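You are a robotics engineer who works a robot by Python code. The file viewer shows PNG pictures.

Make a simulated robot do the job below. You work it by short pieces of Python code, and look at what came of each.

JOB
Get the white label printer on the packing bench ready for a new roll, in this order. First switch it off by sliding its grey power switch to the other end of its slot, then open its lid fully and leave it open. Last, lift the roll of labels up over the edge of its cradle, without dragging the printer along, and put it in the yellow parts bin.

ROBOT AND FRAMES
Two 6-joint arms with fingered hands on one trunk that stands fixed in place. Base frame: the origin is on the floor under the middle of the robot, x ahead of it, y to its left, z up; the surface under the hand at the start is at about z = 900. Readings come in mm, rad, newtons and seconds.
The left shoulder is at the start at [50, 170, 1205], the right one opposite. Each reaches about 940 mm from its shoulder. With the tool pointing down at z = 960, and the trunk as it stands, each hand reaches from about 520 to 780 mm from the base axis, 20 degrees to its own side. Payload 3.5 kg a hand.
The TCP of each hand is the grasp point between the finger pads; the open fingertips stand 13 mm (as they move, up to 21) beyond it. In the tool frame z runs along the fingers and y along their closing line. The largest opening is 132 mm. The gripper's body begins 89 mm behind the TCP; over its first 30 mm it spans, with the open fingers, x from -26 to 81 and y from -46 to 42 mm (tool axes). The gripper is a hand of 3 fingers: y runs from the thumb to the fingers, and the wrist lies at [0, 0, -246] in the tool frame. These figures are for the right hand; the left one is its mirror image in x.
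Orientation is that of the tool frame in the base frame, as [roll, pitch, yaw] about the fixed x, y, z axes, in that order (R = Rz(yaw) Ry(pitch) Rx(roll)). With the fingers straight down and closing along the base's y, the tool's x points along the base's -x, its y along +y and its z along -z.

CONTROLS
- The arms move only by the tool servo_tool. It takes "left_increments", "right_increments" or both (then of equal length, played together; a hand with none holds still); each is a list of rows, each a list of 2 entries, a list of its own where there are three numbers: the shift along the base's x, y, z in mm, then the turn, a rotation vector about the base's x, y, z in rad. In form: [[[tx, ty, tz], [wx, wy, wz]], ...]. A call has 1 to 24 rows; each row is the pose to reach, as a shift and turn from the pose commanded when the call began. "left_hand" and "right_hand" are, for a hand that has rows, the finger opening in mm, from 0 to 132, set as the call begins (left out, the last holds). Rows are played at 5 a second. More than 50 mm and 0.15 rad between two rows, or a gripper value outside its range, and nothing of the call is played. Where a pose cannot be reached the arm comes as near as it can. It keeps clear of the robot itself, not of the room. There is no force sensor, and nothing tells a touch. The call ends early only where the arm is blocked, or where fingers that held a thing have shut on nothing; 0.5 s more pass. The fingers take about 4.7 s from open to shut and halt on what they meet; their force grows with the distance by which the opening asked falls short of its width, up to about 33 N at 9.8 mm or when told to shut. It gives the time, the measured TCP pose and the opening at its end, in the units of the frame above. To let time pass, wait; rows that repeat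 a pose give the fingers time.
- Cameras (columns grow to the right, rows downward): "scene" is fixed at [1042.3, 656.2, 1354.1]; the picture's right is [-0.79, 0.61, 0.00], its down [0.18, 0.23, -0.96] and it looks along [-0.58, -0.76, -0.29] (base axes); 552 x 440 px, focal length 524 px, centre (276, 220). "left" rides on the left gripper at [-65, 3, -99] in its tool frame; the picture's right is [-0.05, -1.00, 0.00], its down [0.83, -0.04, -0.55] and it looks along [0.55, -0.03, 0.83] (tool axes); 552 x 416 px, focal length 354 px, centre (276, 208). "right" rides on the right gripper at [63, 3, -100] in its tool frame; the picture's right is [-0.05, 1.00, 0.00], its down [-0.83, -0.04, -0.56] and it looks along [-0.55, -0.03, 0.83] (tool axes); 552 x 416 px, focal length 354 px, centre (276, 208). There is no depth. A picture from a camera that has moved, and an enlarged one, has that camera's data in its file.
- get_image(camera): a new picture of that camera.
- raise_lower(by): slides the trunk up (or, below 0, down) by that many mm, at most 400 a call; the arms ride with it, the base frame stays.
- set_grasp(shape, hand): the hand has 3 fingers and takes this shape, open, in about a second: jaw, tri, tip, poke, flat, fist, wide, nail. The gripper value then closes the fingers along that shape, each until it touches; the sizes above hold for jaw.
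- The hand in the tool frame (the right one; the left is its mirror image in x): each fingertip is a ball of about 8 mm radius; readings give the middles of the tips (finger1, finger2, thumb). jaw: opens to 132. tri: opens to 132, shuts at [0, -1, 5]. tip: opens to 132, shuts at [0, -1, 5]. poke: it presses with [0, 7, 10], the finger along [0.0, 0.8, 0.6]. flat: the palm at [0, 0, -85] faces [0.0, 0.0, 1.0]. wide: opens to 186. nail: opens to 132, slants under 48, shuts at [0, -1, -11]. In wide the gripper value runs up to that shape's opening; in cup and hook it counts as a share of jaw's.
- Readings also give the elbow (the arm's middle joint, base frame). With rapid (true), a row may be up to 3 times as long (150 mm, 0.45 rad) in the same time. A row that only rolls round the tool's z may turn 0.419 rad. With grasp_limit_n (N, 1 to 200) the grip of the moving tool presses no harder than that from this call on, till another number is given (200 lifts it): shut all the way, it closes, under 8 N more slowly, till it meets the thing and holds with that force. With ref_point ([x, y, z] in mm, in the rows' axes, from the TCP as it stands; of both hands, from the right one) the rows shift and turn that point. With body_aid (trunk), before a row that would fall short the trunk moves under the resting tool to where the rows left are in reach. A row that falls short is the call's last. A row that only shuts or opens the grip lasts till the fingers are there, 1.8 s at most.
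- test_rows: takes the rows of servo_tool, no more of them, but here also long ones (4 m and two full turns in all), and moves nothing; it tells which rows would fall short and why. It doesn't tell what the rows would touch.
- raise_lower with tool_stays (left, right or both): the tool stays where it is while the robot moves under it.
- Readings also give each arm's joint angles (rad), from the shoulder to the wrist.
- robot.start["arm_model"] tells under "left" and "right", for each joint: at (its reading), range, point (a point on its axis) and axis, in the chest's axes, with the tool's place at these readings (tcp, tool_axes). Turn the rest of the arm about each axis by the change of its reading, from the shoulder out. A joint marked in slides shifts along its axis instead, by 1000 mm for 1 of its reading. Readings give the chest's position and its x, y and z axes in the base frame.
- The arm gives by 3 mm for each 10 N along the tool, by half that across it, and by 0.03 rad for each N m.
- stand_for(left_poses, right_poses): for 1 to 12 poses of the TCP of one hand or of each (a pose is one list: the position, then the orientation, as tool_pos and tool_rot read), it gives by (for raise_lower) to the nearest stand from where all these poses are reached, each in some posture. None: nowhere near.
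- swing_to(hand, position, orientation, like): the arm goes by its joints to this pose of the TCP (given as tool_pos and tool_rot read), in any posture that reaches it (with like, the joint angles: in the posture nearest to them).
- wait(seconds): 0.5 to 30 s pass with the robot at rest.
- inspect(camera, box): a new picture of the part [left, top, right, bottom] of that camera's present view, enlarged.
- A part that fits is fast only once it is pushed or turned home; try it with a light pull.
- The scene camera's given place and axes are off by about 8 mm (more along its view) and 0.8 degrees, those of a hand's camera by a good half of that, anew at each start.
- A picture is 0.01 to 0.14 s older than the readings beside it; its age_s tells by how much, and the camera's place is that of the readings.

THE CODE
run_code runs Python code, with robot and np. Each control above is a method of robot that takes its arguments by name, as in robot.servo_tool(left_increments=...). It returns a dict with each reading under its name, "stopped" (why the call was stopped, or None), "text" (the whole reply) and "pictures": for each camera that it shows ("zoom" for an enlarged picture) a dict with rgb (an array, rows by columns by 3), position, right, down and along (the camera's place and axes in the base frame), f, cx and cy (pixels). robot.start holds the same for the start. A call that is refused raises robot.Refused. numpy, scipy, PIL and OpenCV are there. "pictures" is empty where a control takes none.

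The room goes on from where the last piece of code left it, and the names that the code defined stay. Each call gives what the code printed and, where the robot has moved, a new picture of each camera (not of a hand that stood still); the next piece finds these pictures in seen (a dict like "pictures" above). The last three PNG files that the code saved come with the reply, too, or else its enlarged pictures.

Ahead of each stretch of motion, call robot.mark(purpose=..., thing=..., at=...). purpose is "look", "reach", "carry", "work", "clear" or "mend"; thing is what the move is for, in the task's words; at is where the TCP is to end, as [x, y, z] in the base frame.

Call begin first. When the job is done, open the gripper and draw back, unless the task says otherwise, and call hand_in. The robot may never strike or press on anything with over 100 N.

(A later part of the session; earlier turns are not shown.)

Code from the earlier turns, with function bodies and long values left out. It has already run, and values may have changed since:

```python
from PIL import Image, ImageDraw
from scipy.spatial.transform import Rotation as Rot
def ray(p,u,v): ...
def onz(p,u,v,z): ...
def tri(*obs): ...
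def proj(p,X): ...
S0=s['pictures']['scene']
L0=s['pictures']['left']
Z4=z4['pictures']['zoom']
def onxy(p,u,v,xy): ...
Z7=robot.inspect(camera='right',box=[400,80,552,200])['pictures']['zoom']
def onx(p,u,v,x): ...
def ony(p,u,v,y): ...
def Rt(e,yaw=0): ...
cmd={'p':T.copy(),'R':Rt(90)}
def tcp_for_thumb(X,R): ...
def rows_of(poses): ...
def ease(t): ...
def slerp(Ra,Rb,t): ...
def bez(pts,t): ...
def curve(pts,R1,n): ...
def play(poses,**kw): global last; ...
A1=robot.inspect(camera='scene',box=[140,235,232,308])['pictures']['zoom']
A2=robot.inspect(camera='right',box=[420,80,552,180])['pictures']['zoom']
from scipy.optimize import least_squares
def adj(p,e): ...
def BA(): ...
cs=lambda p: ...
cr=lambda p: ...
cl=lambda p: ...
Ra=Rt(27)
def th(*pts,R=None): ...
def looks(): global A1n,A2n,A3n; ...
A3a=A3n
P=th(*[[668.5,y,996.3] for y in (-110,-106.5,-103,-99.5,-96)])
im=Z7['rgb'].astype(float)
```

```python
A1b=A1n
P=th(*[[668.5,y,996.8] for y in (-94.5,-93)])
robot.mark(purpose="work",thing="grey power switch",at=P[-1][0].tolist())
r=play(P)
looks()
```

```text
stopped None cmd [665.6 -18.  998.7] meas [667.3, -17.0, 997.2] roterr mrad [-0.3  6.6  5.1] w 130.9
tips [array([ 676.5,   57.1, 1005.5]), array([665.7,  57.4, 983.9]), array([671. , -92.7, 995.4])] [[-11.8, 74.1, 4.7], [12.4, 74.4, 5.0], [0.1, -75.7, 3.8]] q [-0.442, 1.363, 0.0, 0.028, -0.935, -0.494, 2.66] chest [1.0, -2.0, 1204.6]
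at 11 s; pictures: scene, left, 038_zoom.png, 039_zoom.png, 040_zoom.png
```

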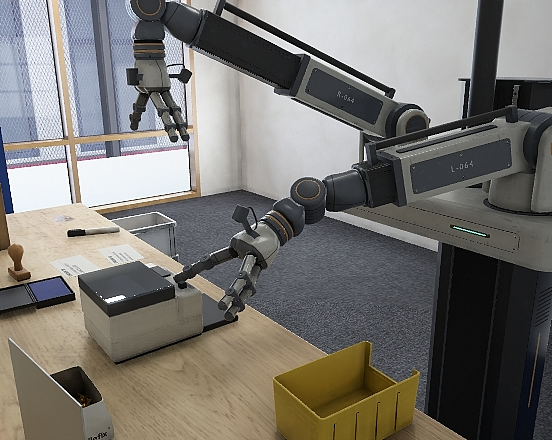

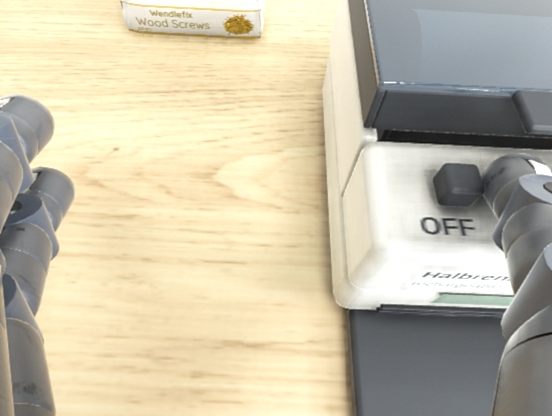

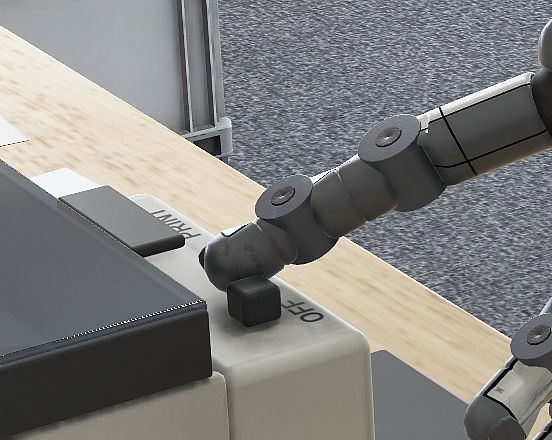

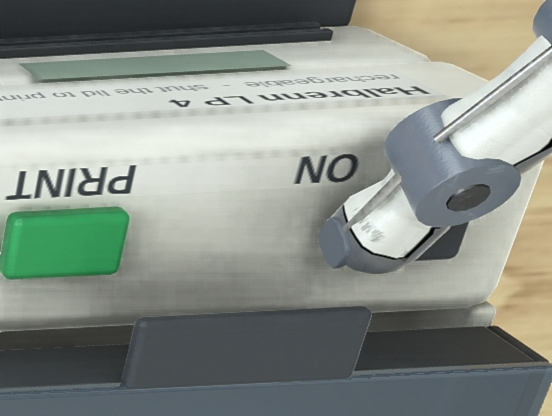

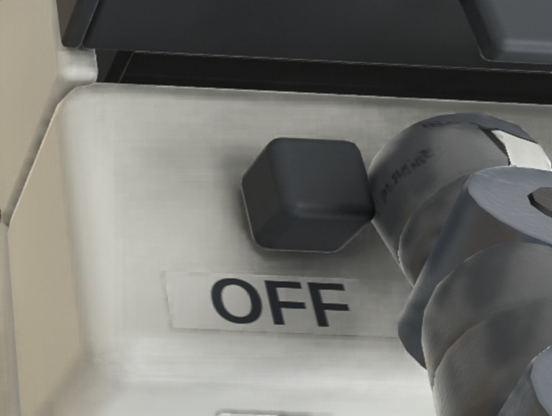

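```python
import cv2
def shift(a,b,box):
    l,t,r_,bt=box
    g=lambda p:cv2.GaussianBlur(cv2.cvtColor(p['rgb'],cv2.COLOR_RGB2GRAY).astype(np.float32),(0,0),1)
    W=np.array([[1,0,l],[0,1,t]],np.float32)
    cc,W=cv2.findTransformECC(g(a)[t:bt,l:r_],g(b),W,cv2.MOTION_TRANSLATION)
    return [round(float(W[0,2]-l),2),round(float(W[1,2]-t),2),round(cc,3)]
print('knob',onz(cs(A1n),255,285,996.4))
print('scene body',shift(A1,A1b,[150,340,400,430]),shift(A1,A1n,[150,340,400,430]))
print('scene bg',shift(A1,A1n,[100,20,180,130]))
print('right print',shift(A2,A2n,[5,150,160,290]),'tab',shift(A2,A2n,[100,300,400,400]))
```

```text
knob [669.8 -76.7 996.4]
scene body [-0.05, 0.1, 0.996] [-0.02, 0.38, 0.994]
scene bg [-0.15, -0.16, 1.0]
right print [0.46, -0.21, 0.998] tab [0.59, -0.26, 0.987]
at 11 s; pictures: none, as the robot has not moved
```

```python
A1c=A1n
P=th(*[[668.5,y,997] for y in (-91.3,-89.7)])
robot.mark(purpose="work",thing="grey power switch",at=P[-1][0].tolist())
r=play(P)
looks()
print('knob shift px',shift(A1c,A1n,[222,290,285,335]))
print('scene body',shift(A1,A1n,[150,350,400,430]))
print('right print',shift(A2,A2n,[5,150,160,290]),'tab',shift(A2,A2n,[100,300,400,400]))
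```

```text
stopped None cmd [665.6 -14.7 998.9] meas [666.7, -13.7, 998.1] roterr mrad [-3.   7.5  2.7] w 132.1
tips [array([ 676.1,   60.5, 1006.2]), array([665.2,  60.7, 984.6]), array([670.2, -89.4, 996.5])] [[-11.8, 74.1, 4.7], [12.4, 74.4, 5.0], [0.1, -75.7, 3.8]] q [-0.435, 1.363, 0.0, 0.026, -0.929, -0.487, 2.651] chest [0.9, -2.0, 1204.6]
knob shift px [4.33, 2.93, 0.993]
scene body [-0.03, 0.19, 0.996]
right print [0.42, 0.11, 0.999] tab [0.52, 0.1, 0.988]
at 12 s; pictures: scene, 043_zoom.png, 044_zoom.png, 045_zoom.png
```

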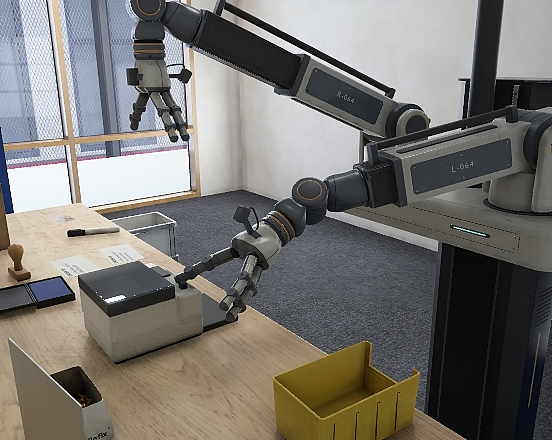

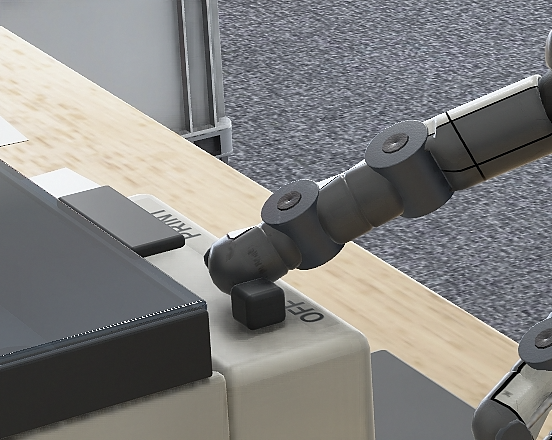

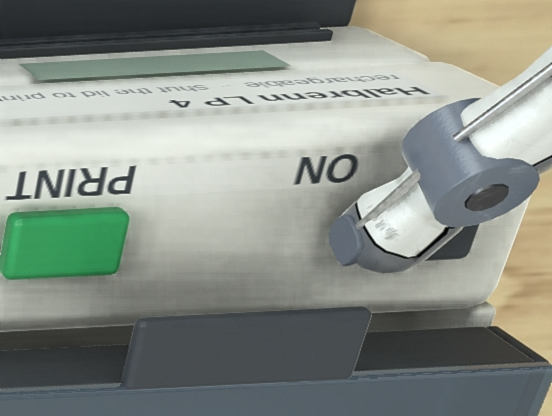

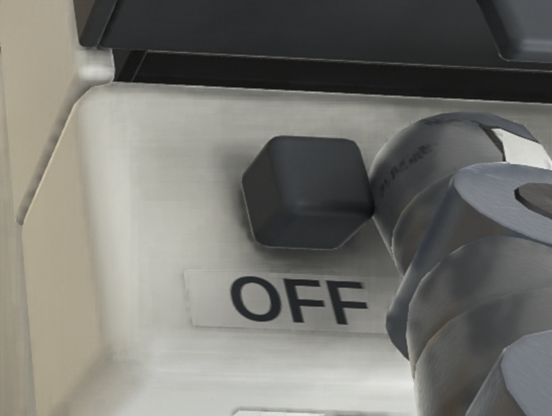

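```python
A1d=A1n
P=th(*[[668.5,y,997] for y in (-88.2,-86.8)])
robot.mark(purpose="work",thing="grey power switch",at=P[-1][0].tolist())
r=play(P)
looks()
print('knob shift px',shift(A1d,A1n,[226,296,290,338]))
print('scene body',shift(A1,A1n,[150,350,400,430]))
print('right print',shift(A2,A2n,[5,150,160,290]),'tab',shift(A2,A2n,[100,300,400,400]))
```

```text
stopped None cmd [665.6 -11.8 998.9] meas [666.4, -11.8, 998.5] roterr mrad [-2.1  7.6  2.5] w 131.4
tips [array([ 675.8,   62.3, 1006.7]), array([664.9,  62.6, 985. ]), array([669.1, -87.5, 997.2])] [[-11.8, 74.1, 4.7], [12.4, 74.4, 5.0], [0.1, -75.7, 2.9]] q [-0.429, 1.361, 0.0, 0.026, -0.927, -0.482, 2.648] chest [1.1, -0.9, 1204.6]
knob shift px [2.55, 1.75, 0.995]
scene body [-0.03, 0.24, 0.996]
right print [1.36, -0.3, 0.997] tab [1.48, -0.23, 0.986]
at 13 s; pictures: scene, 048_zoom.png, 049_zoom.png, 050_zoom.png
```

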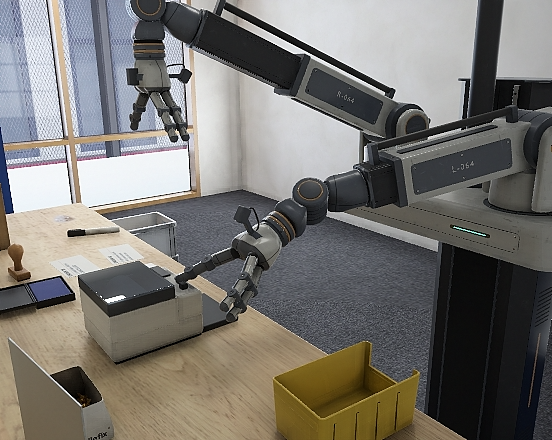

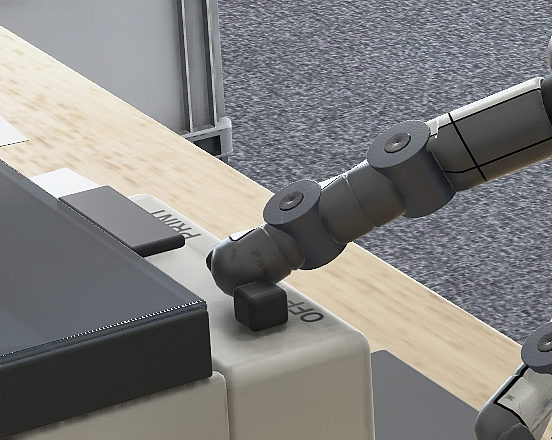

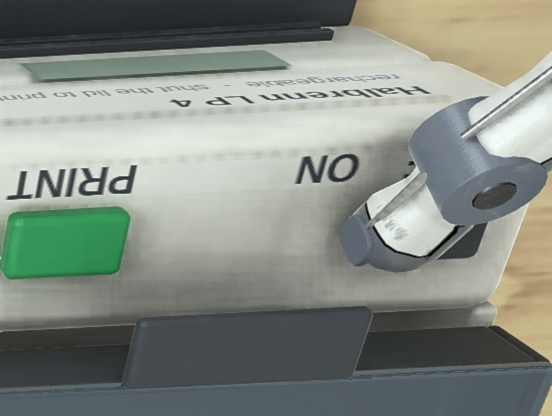

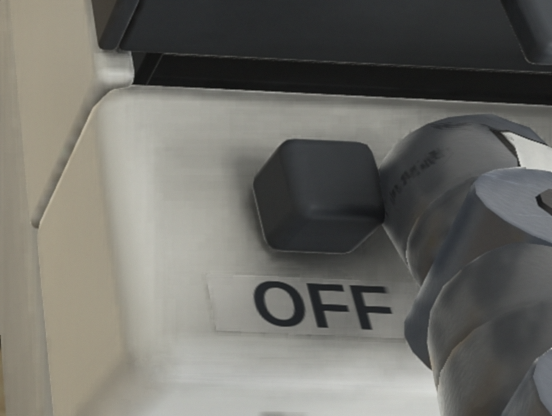

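```python
A1e=A1n
P=th(*[[669,y,996.8] for y in (-84.7,-82.6)])
robot.mark(purpose="work",thing="grey power switch",at=P[-1][0].tolist())
r=play(P)
looks()
print('knob shift px',shift(A1e,A1n,[228,298,292,340]))
print('scene body',shift(A1,A1n,[150,350,400,430]))
print('right print',shift(A2,A2n,[5,150,160,290]),'tab',shift(A2,A2n,[100,300,400,400]))
```

```text
stopped None cmd [666.1  -7.6 998.7] meas [666.4, -7.8, 998.0] roterr mrad [-3.   2.5  2.7] w 131.9
tips [array([ 675.8,   66.4, 1006.1]), array([665. ,  66.6, 984.5]), array([669.9, -83.7, 996.5])] [[-11.8, 74.1, 4.7], [12.4, 74.4, 5.0], [0.0, -75.9, 3.7]] q [-0.421, 1.36, 0.0, 0.024, -0.92, -0.475, 2.639] chest [0.9, -0.9, 1204.6]
knob shift px [4.52, 4.21, 0.996]
scene body [2.78, 3.93, 0.987]
right print [5.97, -7.56, 0.742] tab [17.64, -2.31, 0.963]
at 14 s; pictures: scene, left, 053_zoom.png, 054_zoom.png, 055_zoom.png
```

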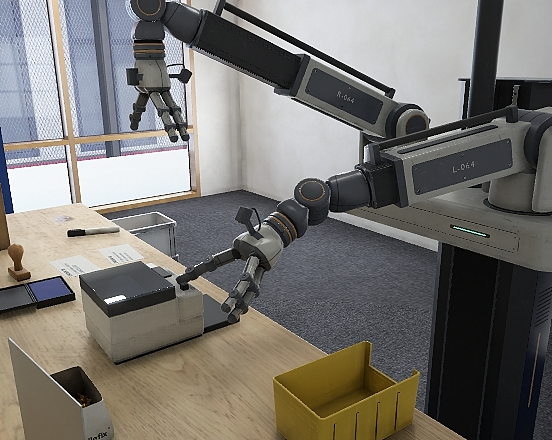

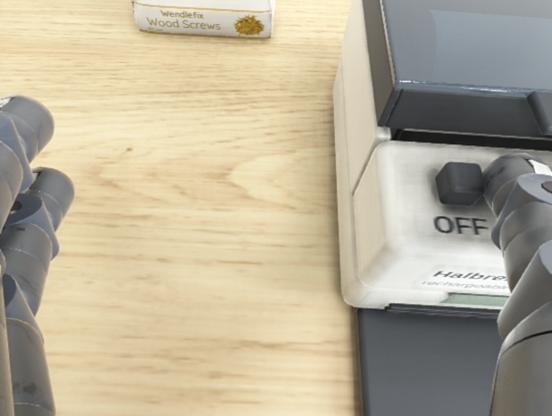

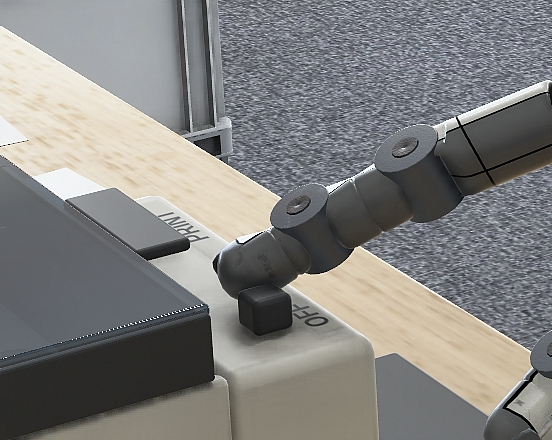

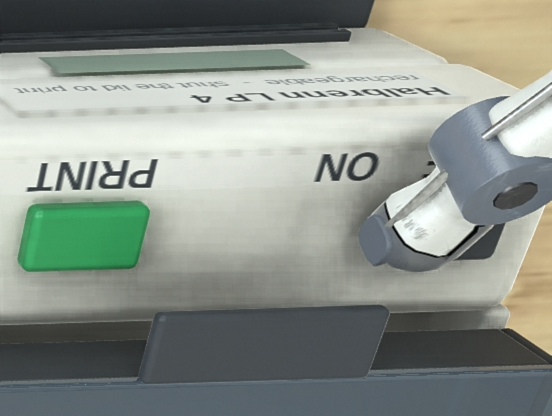

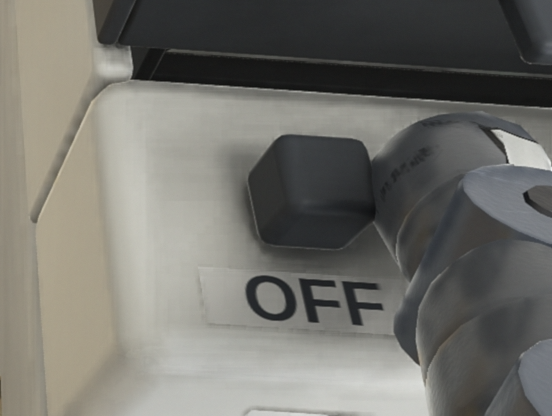

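```python
C1=robot.inspect(camera='scene',box=[70,245,210,345])['pictures']['zoom']
C2=robot.inspect(camera='right',box=[360,70,552,280])['pictures']['zoom']
print('tab',onz(cr(A2n),157,313,1007.6),onz(cr(A2n),390,306,1007.6),onz(cr(A2n),139,381,1008),onz(cr(A2n),370,376,1008))
print('tab old',onz(cr(A2),136,319,1007.6),onz(cr(A2),370,308,1007.6))
print('tab scene',onz(cs(A1n),189,239,1007.6),onz(cs(A1n),113,188,1007.6))
```

```text
tab [ 682.1 -140.5 1007.6] [ 683.   -90.4 1007.6] [ 698.6 -140.9 1008. ] [ 699.9  -89.7 1008. ]
tab old [ 680.6 -145.2 1007.6] [ 680.4  -95.1 1007.6]
tab scene [ 680.7  -93.5 1007.6] [ 680.3 -142.1 1007.6]
at 14 s; pictures: 057_zoom.png, 058_zoom.png
```

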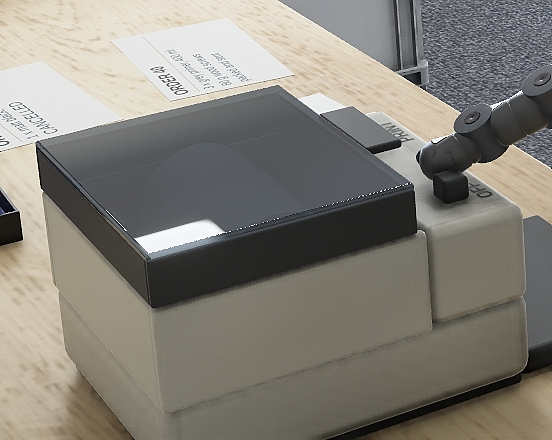

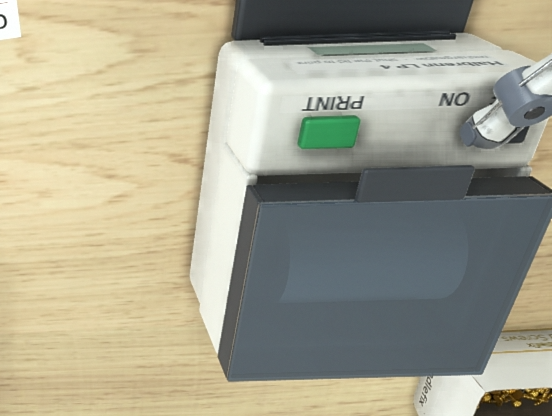

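```python
P=th([669,-92,996.8],[670,-104,996.6],[674,-113,996.4],[680,-115,996.2],[684,-115,997])
robot.mark(purpose="reach",thing="printer lid",at=P[-1][0].tolist())
r=play(P)
A1n=robot.inspect(camera='scene',box=[140,235,232,308])['pictures']['zoom']
P=th([685.5,-115,1001],[686.5,-115,1008],[688,-115,1017],[690.5,-115,1028])
robot.mark(purpose="work",thing="printer lid",at=P[-1][0].tolist())
r=play(P)
D1=robot.inspect(camera='scene',box=[70,245,210,345])['pictures']['zoom']
D2=robot.inspect(camera='right',box=[360,70,552,280])['pictures']['zoom']
```

```text
stopped None cmd [681.1 -40.  998.9] meas [682.9, -38.7, 998.5] roterr mrad [-0.3  4.6  0.1] w 131.4
tips [array([ 692.5,   35.4, 1006.8]), array([681.7,  35.7, 985.2]), array([ 686.5, -114.6,  996.4])] [[-11.8, 74.1, 4.7], [12.4, 74.4, 5.0], [0.2, -75.9, 4.2]] q [-0.469, 1.372, 0.0, 0.052, -0.946, -0.52, 2.677] chest [0.9, -0.6, 1204.6]
stopped None cmd [ 687.6  -40.  1029.9] meas [688.0, -38.2, 1029.0] roterr mrad [-0.3  4.6  0.1] w 131.3
tips [array([ 697.6,   35.9, 1037.3]), array([ 686.8,   36.2, 1015.7]), array([ 691.6, -114.1, 1026.9])] [[-11.8, 74.1, 4.7], [12.4, 74.4, 5.0], [0.2, -75.9, 4.2]] q [-0.464, 1.438, 0.0, 0.052, -0.852, -0.56, 2.567] chest [1.1, -0.6, 1204.6]
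at 16 s; pictures: scene, left, 060_zoom.png, 062_zoom.png, 063_zoom.png
```

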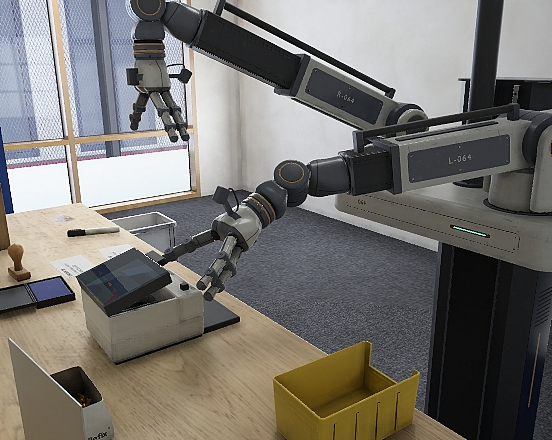

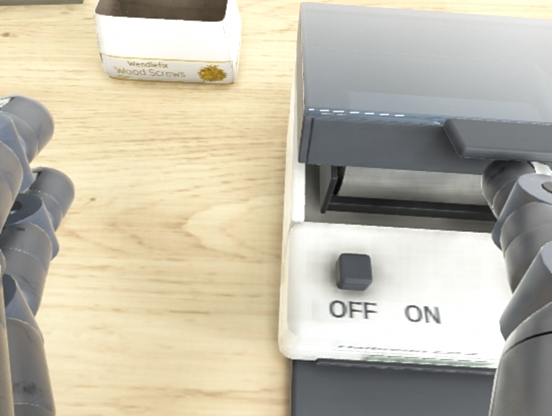

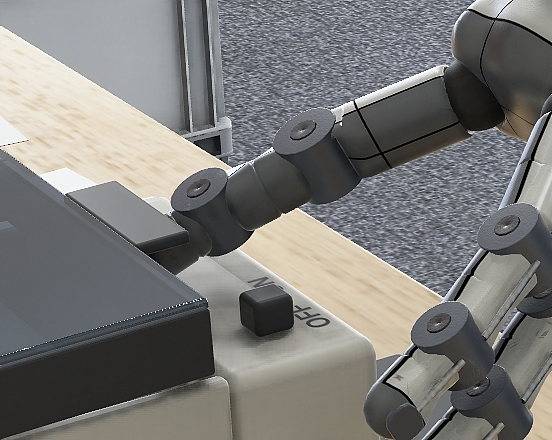

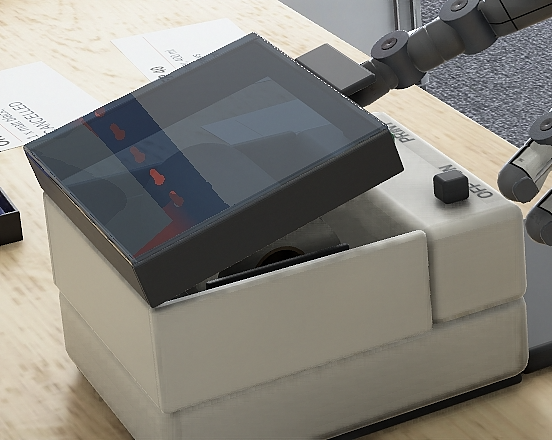

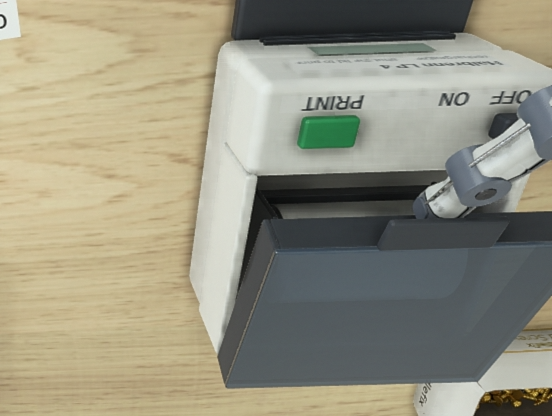

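```python
L3=seen['left']
print('far+y top closed',tri((cs(C1),147,255),(cr(C2),482,374)))
print('far-y top closed',tri((cs(C1),37,142),(cr(C2),227,380)))
print('near-y top closed',tri((cs(C1),277,85),(cr(C2),260,202)))
print('far+y top',tri((cs(D1),133,265),(cr(D2),477,382)))
print('far-y top',tri((cs(D1),23,147),(cr(D2),226,387)))
print('near-y top',tri((cs(D1),252,33),(cr(D2),275,250)))
print('near+y top',tri((cs(D1),387,125),(cl(L3),303,115)))
print('hinge',ony(cs(D1),153,307,-48))
print('box front +y bottom',onz(cl(L3),100,80,902),onz(cl(L3),236,83,902))
print('box front top corners',tri((cs(S0),103,400),(cl(L3),96,15)),tri((cs(S0),79,366),(cl(L3),223,22)))
print('flap top',onx(cs(S0),9,338,900),onx(cs(S0),9,338,920))
```

```text
far+y top closed (array([ 808.4,  -48.6, 1010.2]), [0.7, 0.7])
far-y top closed (array([ 804.8, -187.7, 1009.7]), [2.1, 2.1])
near-y top closed (array([ 696. , -185.7, 1008.5]), [0.5, 0.5])
far+y top (array([ 814.9,  -47.9, 1008.6]), [1.5, 1.5])
far-y top (array([ 810.7, -187.2, 1009.1]), [1.9, 1.9])
near-y top (array([ 705.5, -185.5, 1035.9]), [0.6, 0.6])
near+y top (array([ 706.7,  -47.6, 1035.1]), [1.3, 1.3])
hinge [807.8 -48.  988.5]
box front +y bottom [859.4 104.2 902. ] [863.1  -8.2 902. ]
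box front top corners (array([871.4,  90.5, 951.9]), [0.4, 0.4]) (array([870.2,  -1.6, 953. ]), [1.0, 1.0])
flap top [ 900.  -349.3  852.9] [ 920.  -205.5  923.8]
at 16 s; pictures: none, as the robot has not moved
```

```python
H=np.array([807,988.])
def ball(phi,al=120.5,off=8):
    f=np.radians(phi);x=H[0]-al*np.cos(f)+off*np.sin(f);z=H[1]+al*np.sin(f)+off*np.cos(f)
    return np.array([x,-115-0.022*(x-690),z])
def lidpose(phi):
    R=Rt(27+(phi-15)*0.25);return (tcp_for_thumb(ball(phi),R),R)
phis=[17,21,26,32,38,44,50,56,62,68,74,79,84,88,91,93]
P=[lidpose(f) for f in phis]
print(robot.test_rows(left_increments=rows_of(P+[lidpose(105),lidpose(120)]))['text'])
robot.mark(purpose="work",thing="printer lid",at=P[-1][0].tolist())
r=play(P)
F1=robot.inspect(camera='scene',box=[30,205,230,365])['pictures']['zoom']
F2=robot.inspect(camera='right',box=[330,110,552,380])['pictures']['zoom']
```

```text
left hand would fall short: row 18 (row 18: joint 3 at its end (1 is at the shoulder); short by 15.0 mm and 0.035 rad; no clear posture reaches the last pose from here; it does with the tool turned by [0.0, -0.524, 0.0] rad about the base axes; with body_aid the robot looks for a place from which the rows are in reach)
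left fingertips at the last pose, as now bent (base frame): [[886.0, 30.0, 1094.0], [867.0, 30.0, 1080.0], [876.0, -119.0, 1088.0]]
stopped None cmd [ 819.2  -42.9 1110.7] meas [819.9, -43.6, 1109.8] roterr mrad [-3.3 -1.8  0.4] w 131.4
tips [array([ 831.7,   30.5, 1114.3]), array([ 814.3,   30.8, 1097.4]), array([ 822.7, -119.5, 1106.9])] [[-11.8, 74.1, 4.7], [12.4, 74.4, 5.0], [0.2, -75.9, 4.2]] q [-0.34, 1.703, 0.0, 0.222, -0.278, -0.988, 1.977] chest [1.2, -0.6, 1204.6]
at 21 s; pictures: scene, left, 067_zoom.png, 068_zoom.png
```

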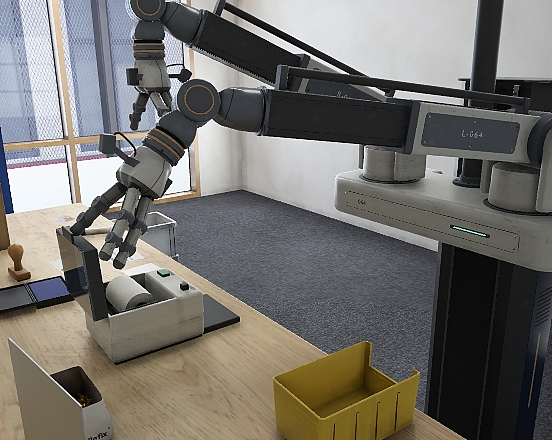

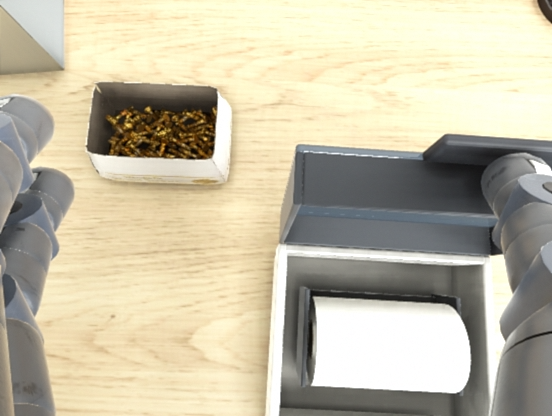

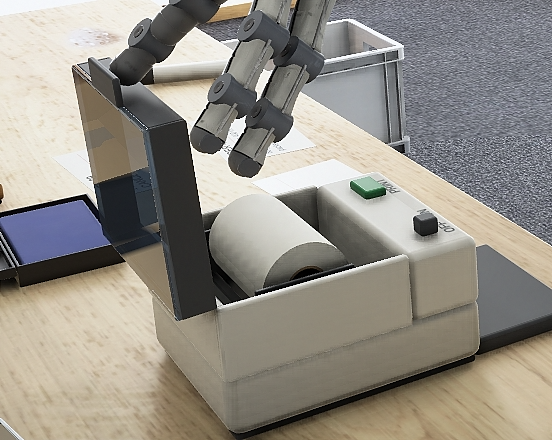

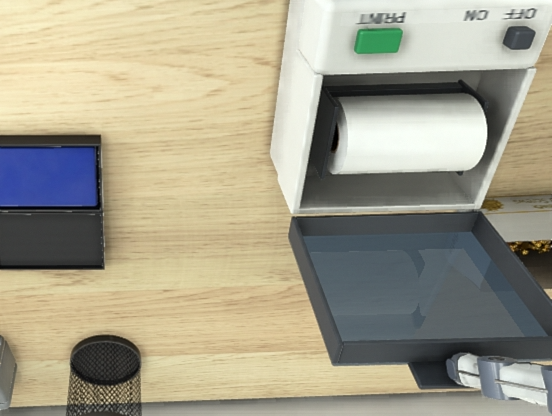

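```python
L4=seen['left']
G1=robot.inspect(camera='left',box=[260,220,520,416])['pictures']['zoom']
def lidpose(phi):
    R=Rt(46.5-(phi-93)*0.3);return (tcp_for_thumb(ball(phi,al=121.5),R),R)
P=[lidpose(f) for f in (96,100,103.5,106)]
robot.mark(purpose="work",thing="printer lid",at=P[-1][0].tolist())
r=play(P)
F1b=robot.inspect(camera='scene',box=[30,205,230,365])['pictures']['zoom']
print('body',shift(F1,F1b,[380,200,500,380]))
```

```text
stopped None cmd [ 845.9  -43.5 1105.3] meas [845.7, -43.6, 1105.4] roterr mrad [-3.1  0.3 -9. ] w 131.5
tips [array([ 857.8,   30.4, 1110.7]), array([ 841.7,   30.8, 1092.7]), array([ 846.9, -120.3, 1103.9])] [[-11.8, 74.1, 4.7], [12.4, 74.4, 5.0], [0.0, -76.7, 2.6]] q [-0.332, 1.676, 0.0, 0.232, -0.3, -0.897, 1.986] chest [1.0, -0.6, 1204.6]
body [-12.07, 4.06, 0.987]
at 22 s; pictures: scene, left, 070_zoom.png, 072_zoom.png
```

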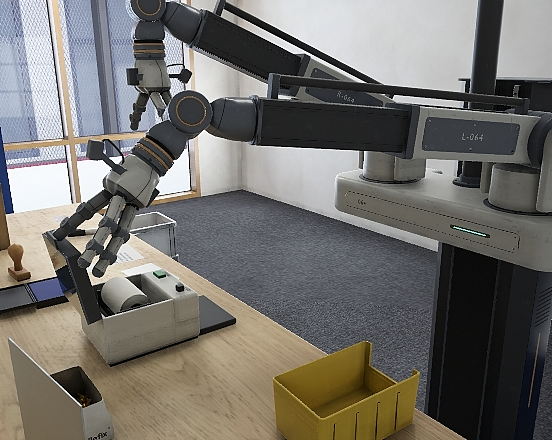

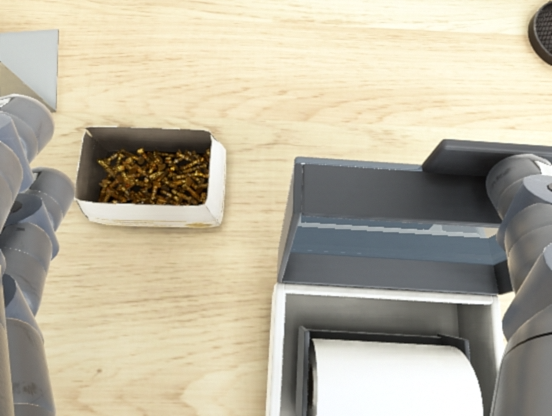

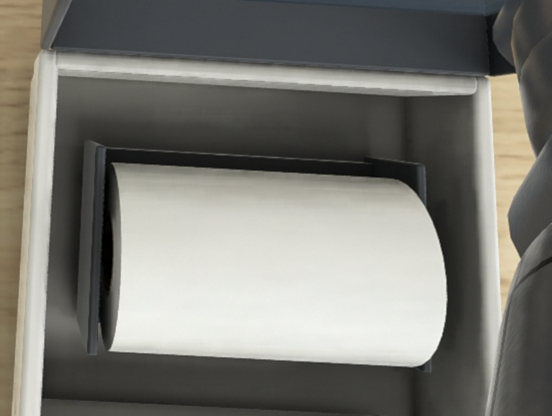

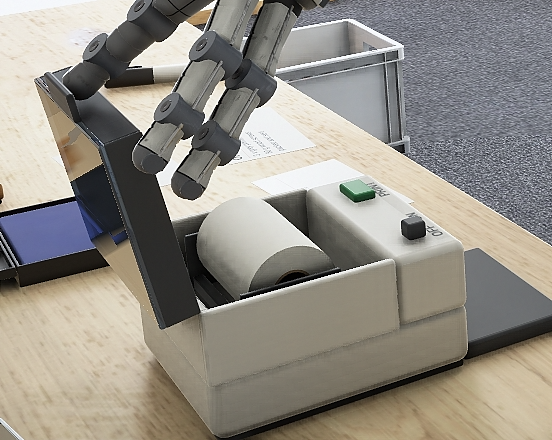

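```python
L5=seen['left']
for p,h,t in ((F1,(217,307),(186,118)),(F1b,(201,313),(140,131))):
    a=ony(cs(p),*h,-48);b_=ony(cs(p),*t,-48);d=b_-a
    print(a,b_,np.degrees(np.arctan2(d[2],-d[0])))
for p,h,t in ((F1,(180,319),(148,127)),(F1b,(164,328),(102,145))):
    a=ony(cs(p),*h,-48);b_=ony(cs(p),*t,-48);d=b_-a
    print(a,b_,np.degrees(np.arctan2(d[2],-d[0])))
print('wall front',ony(cs(F1),408,256,-46),ony(cs(F1b),395,261,-46))
K1=robot.inspect(camera='scene',box=[85,260,177,333])['pictures']['zoom']
K2=robot.inspect(camera='right',box=[340,130,552,290])['pictures']['zoom']
K3=robot.inspect(camera='left',box=[260,220,520,416])['pictures']['zoom']
```

```text
[808.2 -48.  989.3] [ 813.2  -48.  1098.6] 92.61319457429677
[817.  -48.  988.6] [ 836.8  -48.  1097. ] 100.35333550495575
[828.3 -48.  988.8] [ 832.7  -48.  1098.2] 92.26986035484609
[837.1 -48.  986.4] [ 855.9  -48.  1094.1] 99.92200090495047
wall front [695.  -46.  986.4] [703.5 -46.  985.7]
at 22 s; pictures: 074_zoom.png, 075_zoom.png, 076_zoom.png
```

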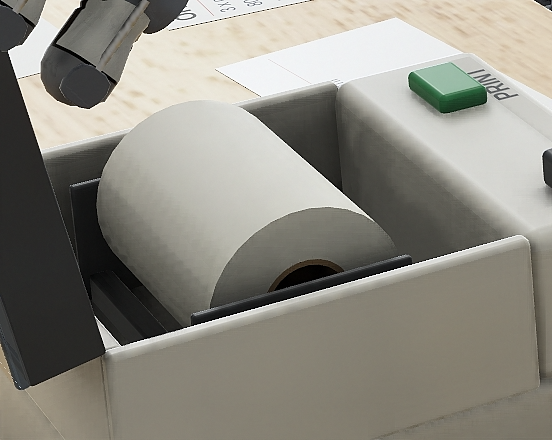

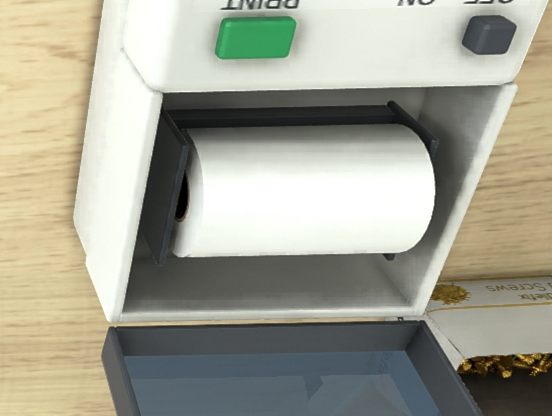

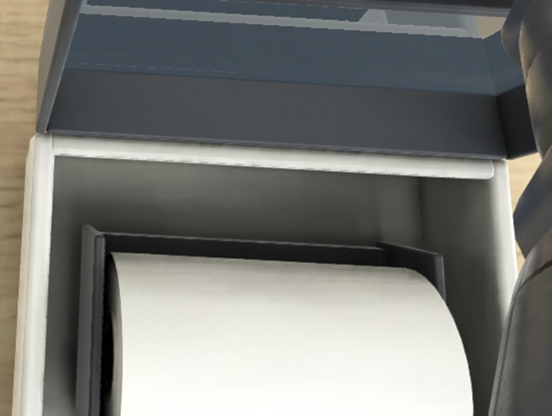

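```python
k1,k2,k3=cs(K1),cr(K2),cl(K3)
print('plate +y rear top',tri((k1,192,315),(k3,101,236)))
print('plate +y front top',tri((k1,410,256),(k2,437,141)))
print('plate -y rear top',tri((k1,71,185),(k2,162,263)),tri((k1,71,185),(k2,162,263),(k3,441,256)))
print('wall +y front top',tri((k1,526,237),(k2,516,85)))
print('wall -y front top',tri((k1,336,82),(k2,160,94)))
print('wall +y rear top',tri((k1,105,351),(k2,424,312),(k3,38,137)))
print('wall -y rear top',tri((k2,117,321),(k3,503,162)))
print('deck rear edge',onz(k2,175,92,986),onz(k2,500,85,986))
sil=[(k1,260,120),(k1,310,165),(k1,365,213),(k1,115,254),(k1,170,309),(k2,200,127),(k2,300,125),(k2,395,124),(k2,180,257),(k2,280,255),(k2,385,253)]
endp=[(k1,212,300),(k1,235,255),(k1,275,220),(k1,325,207),(k1,370,218),(k1,396,250),(k2,435,190),(k2,428,150),(k2,422,235)]
endm=[(k1,97,200),(k1,110,158),(k1,150,117),(k1,205,100),(k1,104,238)]
def fit(x):
    c=x[:3];rr=x[3];ya=x[4];hl=x[5];a=np.array([-np.sin(ya),np.cos(ya),0]);out=[]
    for o_ in sil:
        o,d=ray(*o_);n=np.cross(d,a);n/=np.linalg.norm(n);out.append(abs((c-o)@n)-rr)
    for sg,ob in ((1,endp),(-1,endm)):
        for o_ in ob:
            o,d=ray(*o_);e=c+sg*hl*a;t=(e-o)@a/(d@a);out.append((np.linalg.norm(o+t*d-e)-rr)*abs(d@a))
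    return out
so=least_squares(fit,[755,-118,970,28,0,42]);print(so.x,np.degrees(so.x[4]),so.fun)
for n,uv in dict(a=(330,138),b=(487,236),c=(190,378),d=(41,250)).items(): print('bin',n,onz(cs(Z4),*uv,972.5))
c=onz(cs(Z4),41,250,972.5);print(onxy(cs(Z4),52,408,c[:2]))
c=onz(cs(Z4),487,236,972.5);print(onxy(cs(Z4),466,388,c[:2]))
c=onz(cs(Z4),327,141,972.5);print('inner floor',onxy(cs(Z4),320,283,c[:2]))
```

```text
plate +y rear top (array([787.5, -69.8, 981.1]), [0.1, 0.1])
plate +y front top (array([729.9, -66.3, 981.7]), [1.2, 1.2])
plate -y rear top (array([ 785. , -167.3,  982.6]), [1.4, 1.4]) (array([ 784.1, -167.8,  983. ]), [1.5, 1.7, 1.1])
wall +y front top (array([704.3, -47.5, 986.4]), [0.6, 0.6])
wall -y front top (array([ 700. , -181. ,  986.7]), [1.8, 1.8])
wall +y rear top (array([815.6, -50.7, 988.2]), [0.8, 0.5, 0.6])
wall -y rear top (array([ 810.6, -185.8,  990.9]), [1.1, 1.1])
deck rear edge [ 701.6 -175.9  986. ] [704.8 -53.4 986. ]
[ 755.4 -114.   975.4   26.4   -0.    42.4] -1.2380750868124137 [ 1.   0.3 -0.1 -0.3 -0.5  0.5  0.3 -0.3  1.2  1.3  1.5 -0.6 -1.3 -1.2
 -1.  -0.2  0.2 -1.1 -0.8 -0.6 -0.2 -0.1  0.   0.5 -0.2]
bin a [540.9 220.9 972.5]
bin b [549.1 314.5 972.5]
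bin c [704.4 304.3 972.5]
bin d [697.9 208.4 972.5]
[694.8 210.8 896.2]
[551.1 311.7 898. ]
inner floor [544.  221.7 897.6]
at 22 s; pictures: none, as the robot has not moved
```

```python
print('wall foot',onz(cl(L0),98,80,0),onz(cl(L0),127,210,0),'bench corner',onz(cl(L0),70,75,900))
print('roll ends, left cam',onz(k3,110,253,975.5),onz(k3,424,270,975.5),onz(cl(G1),112,163,975.5),onz(cl(G1),108,351,975.5),onz(cl(G1),408,180,975.5),onz(cl(G1),423,366,975.5))
print('plates, left cam',onz(cl(G1),102,148,982),onz(cl(G1),93,353,982),onz(cl(G1),424,164,982),onz(cl(G1),430,372,982))
print('roll ends, right cam',onz(k2,189,128,975.5),onz(k2,176,256,975.5),onz(k2,403,124,975.5),onz(k2,395,253,975.5))
# end circle from the scene camera alone
pts=np.array([ony(*o_,-73) for o_ in endp[:6]])[:,[0,2]]
f=least_squares(lambda x:np.linalg.norm(pts-x[:2],axis=1)-x[2],[757,975,27]);print(f.x,f.fun,'plate',ony(k1,192,315,-70),ony(k1,410,256,-68))
park=np.array([560,490,1140.]);Rp=Rt(85,55)
P=curve([[770,-40,1135],[650,230,1150],park],Rp,22)
print(robot.test_rows(left_increments=rows_of(P))['text'])
def pose6(p,R): return list(map(float,p))+R.as_euler('xyz').tolist()
print(robot.stand_for(right_poses=[pose6([757,-116,997],Rt(85,-2)),pose6([755,-116,1070],Rt(84,-2))])['text'])
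```

```text
wall foot [267.3 782.4   0. ] [-294.3  786.7    0. ] bench corner [522.9 393.1 900. ]
roll ends, left cam [782.2 -73.2 975.5] [ 778.2 -166.9  975.5] [773.7 -74.1 975.5] [719.  -73.3 975.5] [ 770.5 -167.7  975.5] [ 715.8 -169.2  975.5]
plates, left cam [778.5 -70.  982. ] [720.4 -68.  982. ] [ 776.  -169.5  982. ] [ 716.3 -167.7  982. ]
roll ends, right cam [ 723.7 -163.8  975.5] [ 788.5 -159.2  975.5] [726.1 -78.2 975.5] [791.6 -63.2 975.5]
[755.2 972.9  26.9] [ 0.1 -0.1  0.1 -0.1  0.2 -0.1] plate [787.3 -70.  981. ] [727.9 -68.  980.3]
every row is in reach
left fingertips at the last pose, as now bent (base frame): [[508.0, 543.0, 1135.0], [494.0, 523.0, 1133.0], [624.0, 447.0, 1136.0]]
by: None
at 22 s; pictures: scene
```

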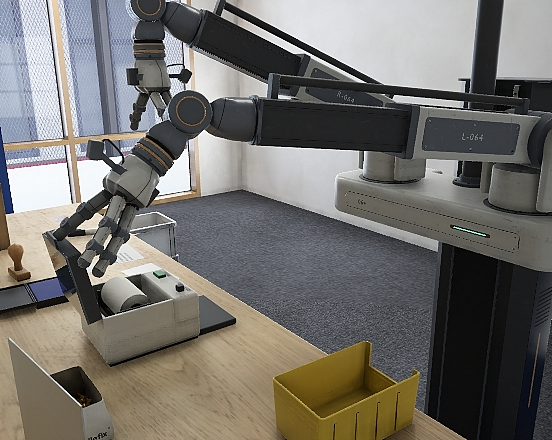

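```python
cmdR={'p':np.array([599.,-301.4,1204]),'R':Rt(90)}
def rows_ofR(poses):
    return [[(np.array(p)-cmdR['p']).tolist(),(R*cmdR['R'].inv()).as_rotvec().tolist()] for p,R in poses]
for e in (85,83,81,79,77):
    print(e,robot.stand_for(right_poses=[pose6([756,-116,997],Rt(e,-2))])['text'],'|',robot.stand_for(right_poses=[pose6([756,-226,997],Rt(e,-2))])['text'])
    print(robot.test_rows(left_increments=rows_of([(park,Rp)]*3),right_increments=rows_ofR([(cmdR['p'],cmdR['R']),([745,-117,1040],Rt(e,-2)),([756,-117,997],Rt(e,-2))]))['text'])
for e in (75,73,71,69):
    print('L',e,robot.test_rows(left_increments=rows_of([([751,-117,998],Rt(e,-2))]))['text'])
```

```text
85 by: None | by: None
every row is in reach
left fingertips at the last pose, as now bent (base frame): [[508.0, 543.0, 1135.0], [494.0, 523.0, 1133.0], [624.0, 447.0, 1136.0]]
right fingertips at the last pose, as now bent (base frame): [[745.0, -15.0, 1011.0], [769.0, -16.0, 1013.0], [750.0, -219.0, 1014.0]]
83 by: None | by: None
every row is in reach
left fingertips at the last pose, as now bent (base frame): [[508.0, 543.0, 1135.0], [494.0, 523.0, 1133.0], [624.0, 447.0, 1136.0]]
right fingertips at the last pose, as now bent (base frame): [[745.0, -15.0, 1011.0], [769.0, -16.0, 1014.0], [749.0, -219.0, 1014.0]]
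81 by: None | by: None
every row is in reach
left fingertips at the last pose, as now bent (base frame): [[508.0, 543.0, 1135.0], [494.0, 523.0, 1133.0], [624.0, 447.0, 1136.0]]
right fingertips at the last pose, as now bent (base frame): [[744.0, -15.0, 1010.0], [768.0, -16.0, 1014.0], [749.0, -219.0, 1014.0]]
79 by: None | by: None
every row is in reach
left fingertips at the last pose, as now bent (base frame): [[508.0, 543.0, 1135.0], [494.0, 523.0, 1133.0], [624.0, 447.0, 1136.0]]
right fingertips at the last pose, as now bent (base frame): [[744.0, -15.0, 1010.0], [768.0, -16.0, 1014.0], [748.0, -219.0, 1014.0]]
77 by: None | by: 0.0
every row is in reach
left fingertips at the last pose, as now bent (base frame): [[508.0, 543.0, 1135.0], [494.0, 523.0, 1133.0], [624.0, 447.0, 1136.0]]
right fingertips at the last pose, as now bent (base frame): [[744.0, -15.0, 1009.0], [767.0, -16.0, 1015.0], [748.0, -219.0, 1014.0]]
L 75 every row is in reach
left fingertips at the last pose, as now bent (base frame): [[768.0, -44.0, 996.0], [744.0, -43.0, 989.0], [750.0, -193.0, 994.0]]
L 73 every row is in reach
left fingertips at the last pose, as now bent (base frame): [[768.0, -44.0, 996.0], [745.0, -43.0, 989.0], [750.0, -193.0, 994.0]]
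L 71 every row is in reach
left fingertips at the last pose, as now bent (base frame): [[768.0, -44.0, 996.0], [745.0, -43.0, 989.0], [750.0, -193.0, 994.0]]
L 69 every row is in reach
left fingertips at the last pose, as now bent (base frame): [[768.0, -44.0, 997.0], [745.0, -43.0, 988.0], [751.0, -193.0, 994.0]]
at 22 s; pictures: scene
```

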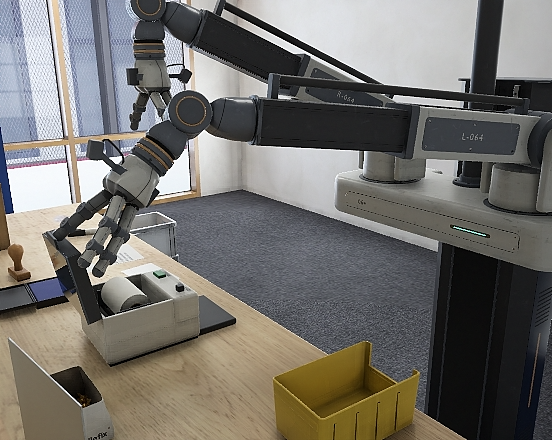

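```python
def curveR(pts,R1,n):
    return [(bez([cmdR['p']]+list(pts),ease(i/n)),slerp(cmdR['R'],R1,ease(i/n))) for i in range(1,n+1)]
def repR(r):
    Rm=Rot.from_euler('xyz',r['right_tool_rot'])
    print('stopped',r['stopped'],'cmd',cmdR['p'],'meas',r['right_tool_pos'],'roterr',(Rm*cmdR['R'].inv()).as_rotvec()*1000,'w',r['right_gripper_width'])
    tips=[np.array(r['right_tool_pos'])+Rm.apply(t) for t in r['right_fingertips']]
    print('tips',tips,r['right_fingertips'],'q',r['right_joint angles'],'chest',r['chest position']);return tips
def playR(poses,**kw):
    global tipsR
    r=robot.servo_tool(right_increments=rows_ofR(poses),**kw)
    cmdR['p']=np.array(poses[-1][0],float);cmdR['R']=poses[-1][1];tipsR=repR(r);return r
Rg=Rt(84,-2);hov=np.array([750,-117,1040.])
PL=curve([[775,-40,1150],[650,230,1150],park],Rp,22);PL+= [PL[-1]]*2
PR=[(cmdR['p'],cmdR['R'])]*9+curveR([[725,-135,1140],hov],Rg,15)
print(robot.test_rows(left_increments=rows_of(PL),right_increments=rows_ofR(PR))['text'])
print(max(np.linalg.norm(a[0]-b_[0]) for a,b_ in zip(PL,PL[1:])))
robot.mark(purpose="reach",thing="roll of labels",at=hov.tolist())
r=robot.servo_tool(left_increments=rows_of(PL),right_increments=rows_ofR(PR),right_hand=104)
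cmd['p'],cmd['R']=PL[-1];cmdR['p'],cmdR['R']=PR[-1];tipsR=repR(r)
M1=robot.inspect(camera='scene',box=[70,225,200,335])['pictures']['zoom']
```

```text
every row is in reach
left fingertips at the last pose, as now bent (base frame): [[508.0, 543.0, 1135.0], [494.0, 523.0, 1133.0], [624.0, 447.0, 1136.0]]
right fingertips at the last pose, as now bent (base frame): [[739.0, -15.0, 1054.0], [763.0, -16.0, 1056.0], [744.0, -219.0, 1057.0]]
49.931104077222905
stopped None cmd [ 750. -117. 1040.] meas [750.3, -116.8, 1043.1] roterr [1.7 4.7 2.5] w 101.4
tips [array([ 740.6,  -56.6, 1036.7]), array([ 765.1,  -56.9, 1038.4]), array([ 749.5, -177.8, 1038.7])] [[12.2, 59.8, 5.3], [-12.3, 60.3, 6.1], [-0.7, -61.0, 4.4]] q [-0.079, 1.693, 0.0, 0.262, -0.009, -1.593, -1.461] chest [2.0, -0.0, 1203.7]
at 28 s; pictures: scene, right, left, 102_zoom.png
```

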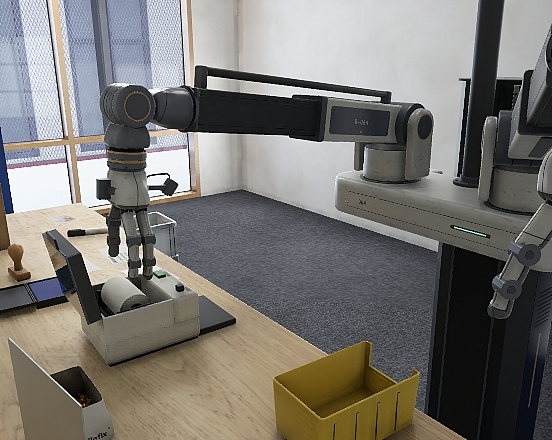

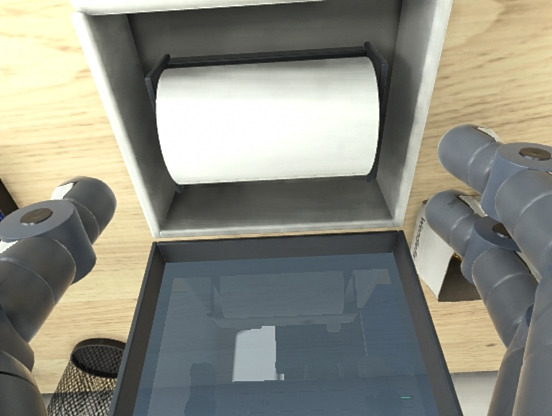

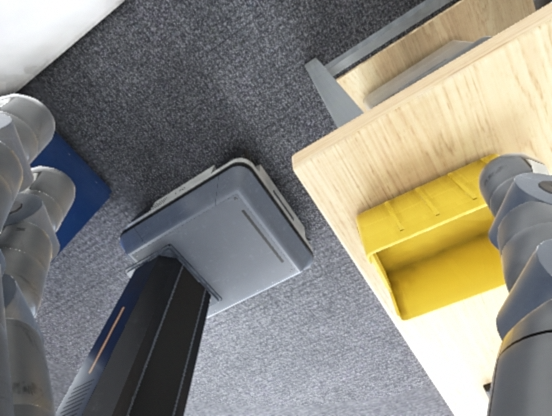

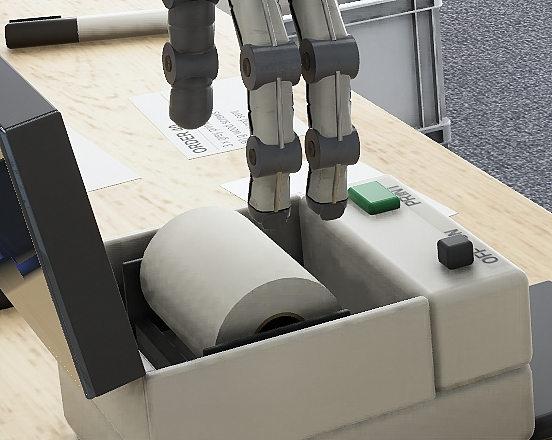

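```python
R3=seen['right'];L6=seen['left']
M2=robot.inspect(camera='right',box=[110,10,430,251])['pictures']['zoom']
m1=cs(M1);r3=cr(R3)
print('tips in scene',[proj(m1,t) for t in tipsR]);print('tips in right',[proj(r3,t) for t in tipsR])
print('plate +y front',tri((k1,410,256),(r3,386,63)),'plate +y rear',tri((k1,192,315),(r3,377,176)),'-y front',onz(r3,148,77,981))
print('wall rear',tri((k1,105,351),(r3,402,223)),onz(r3,152,236,988))
def circ(c,rr,ya,hl):
    a=np.array([-np.sin(ya),np.cos(ya),0]);u=np.array([np.cos(ya),np.sin(ya),0])
    return [[c+sg*hl*a+rr*(np.cos(t)*u+np.sin(t)*np.array([0,0,1])) for t in np.linspace(0,2*np.pi,60)] for sg in (1,-1)]
sil=[(k1,260,120),(k1,310,165),(k1,365,213),(k1,115,254),(k1,170,309),(r3,175,67),(r3,360,57),(r3,185,184),(r3,360,175)]
endp=endp[:6]+[(r3,379,110),(r3,376,80),(r3,376,150)]
endm=endm[:5]+[(r3,156,110),(r3,158,85),(r3,163,155)]
so=least_squares(fit,[755,-118,970,28,0,42]);print(so.x,np.degrees(so.x[4]),so.fun)
def over(p,curves,fn,sc=2):
    im=Image.fromarray(p['rgb']).resize((p['rgb'].shape[1]*sc,p['rgb'].shape[0]*sc),Image.LANCZOS);d=ImageDraw.Draw(im)
    for c in curves: d.line([tuple(proj(p,X)*sc) for X in c],fill=(255,0,0))
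    im.save(fn)
over(cr(M2),circ(so.x[:3],*so.x[3:]),'o1.png')
```

```text
tips in scene [array([320.2, 196.1]), array([259.2, 207.7]), array([179.4, 110.8])]
tips in right [array([447.1, 159.8]), array([432.9, 220.3]), array([ 90.1, 209.8])]
plate +y front (array([727.9, -64.8, 981.5]), [1.2, 1.2]) plate +y rear (array([786.7, -63.8, 982.2]), [3.0, 3.0]) -y front [ 724.2 -165.4  981. ]
wall rear (array([815.2, -48.1, 987.8]), [2.3, 2.3]) [ 810.1 -188.4  988. ]
[ 753.7 -115.9  973.4   27.1   -0.    45.8] -2.332623899334022 [-0.4 -0.5 -0.3  0.  -0.8  0.3  1.   1.1 -0.2  0.3  0.3  0.7  0.4  0.1
 -0.9  0.5  0.1  0.4 -0.2 -0.4 -0.7 -0.5  0.   0.4  0.2  0.2]
at 28 s; pictures: o1.png
```

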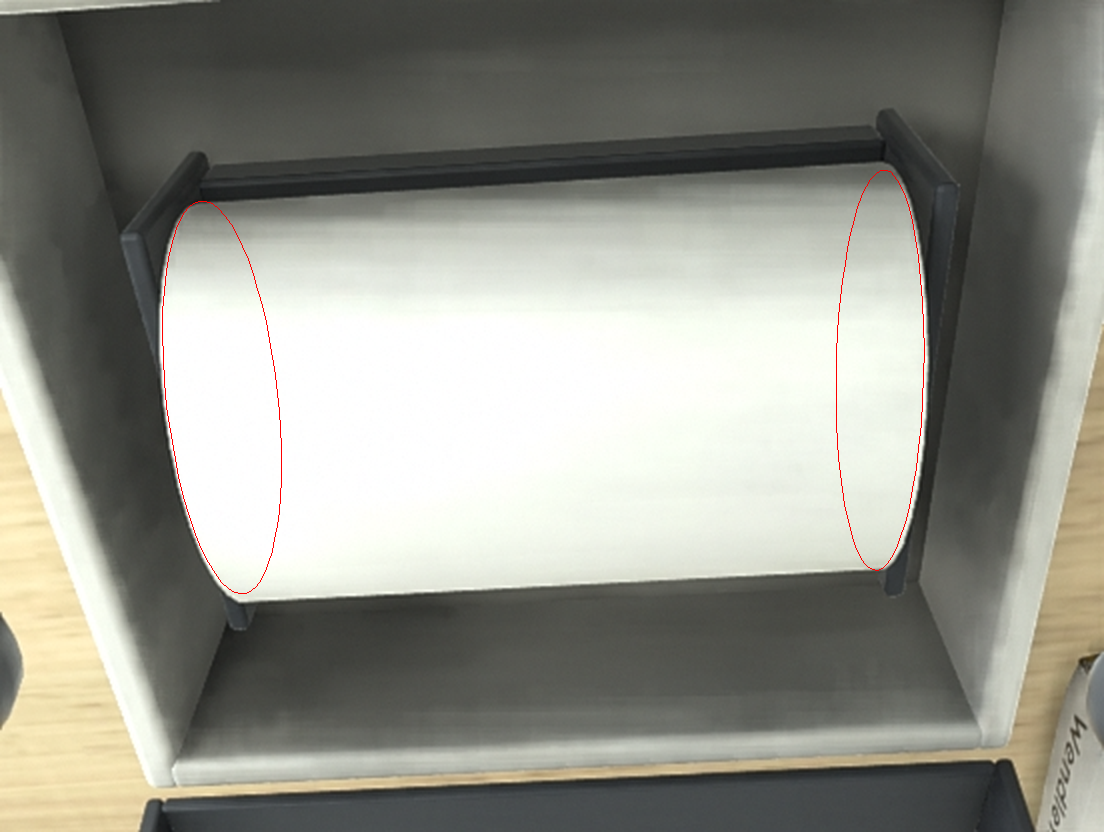

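```python
Rg=Rt(84,-2.3)
g=np.array([754.7,-118,997.])
robot.mark(purpose="reach",thing="roll of labels",at=g.tolist())
r=playR(curveR([[754.5,-118,1020],g],Rg,7),right_hand=100)
M1=robot.inspect(camera='scene',box=[85,250,177,323])['pictures']['zoom']
R4=robot.get_image(camera='right')['pictures']['right'];over(R4,[],'o1.png')
Image.fromarray(M1['rgb']).resize((1104,880),Image.LANCZOS).save('o2.png')
```

```text
stopped None cmd [ 754.7 -118.   997. ] meas [753.5, -119.0, 999.1] roterr [-6.6 -1.  -0.1] w 102.3
tips [array([744.4, -60.2, 991.6]), array([768.4, -60.9, 993.7]), array([ 751.5, -178.2,  995.4])] [[12.2, 58.4, 5.9], [-11.9, 58.7, 6.3], [0.0, -59.2, 4.1]] q [-0.079, 1.63, 0.0, 0.258, -0.017, -1.527, -1.452] chest [2.1, -0.0, 1203.7]
at 30 s; pictures: scene, right, o1.png, o2.png
```

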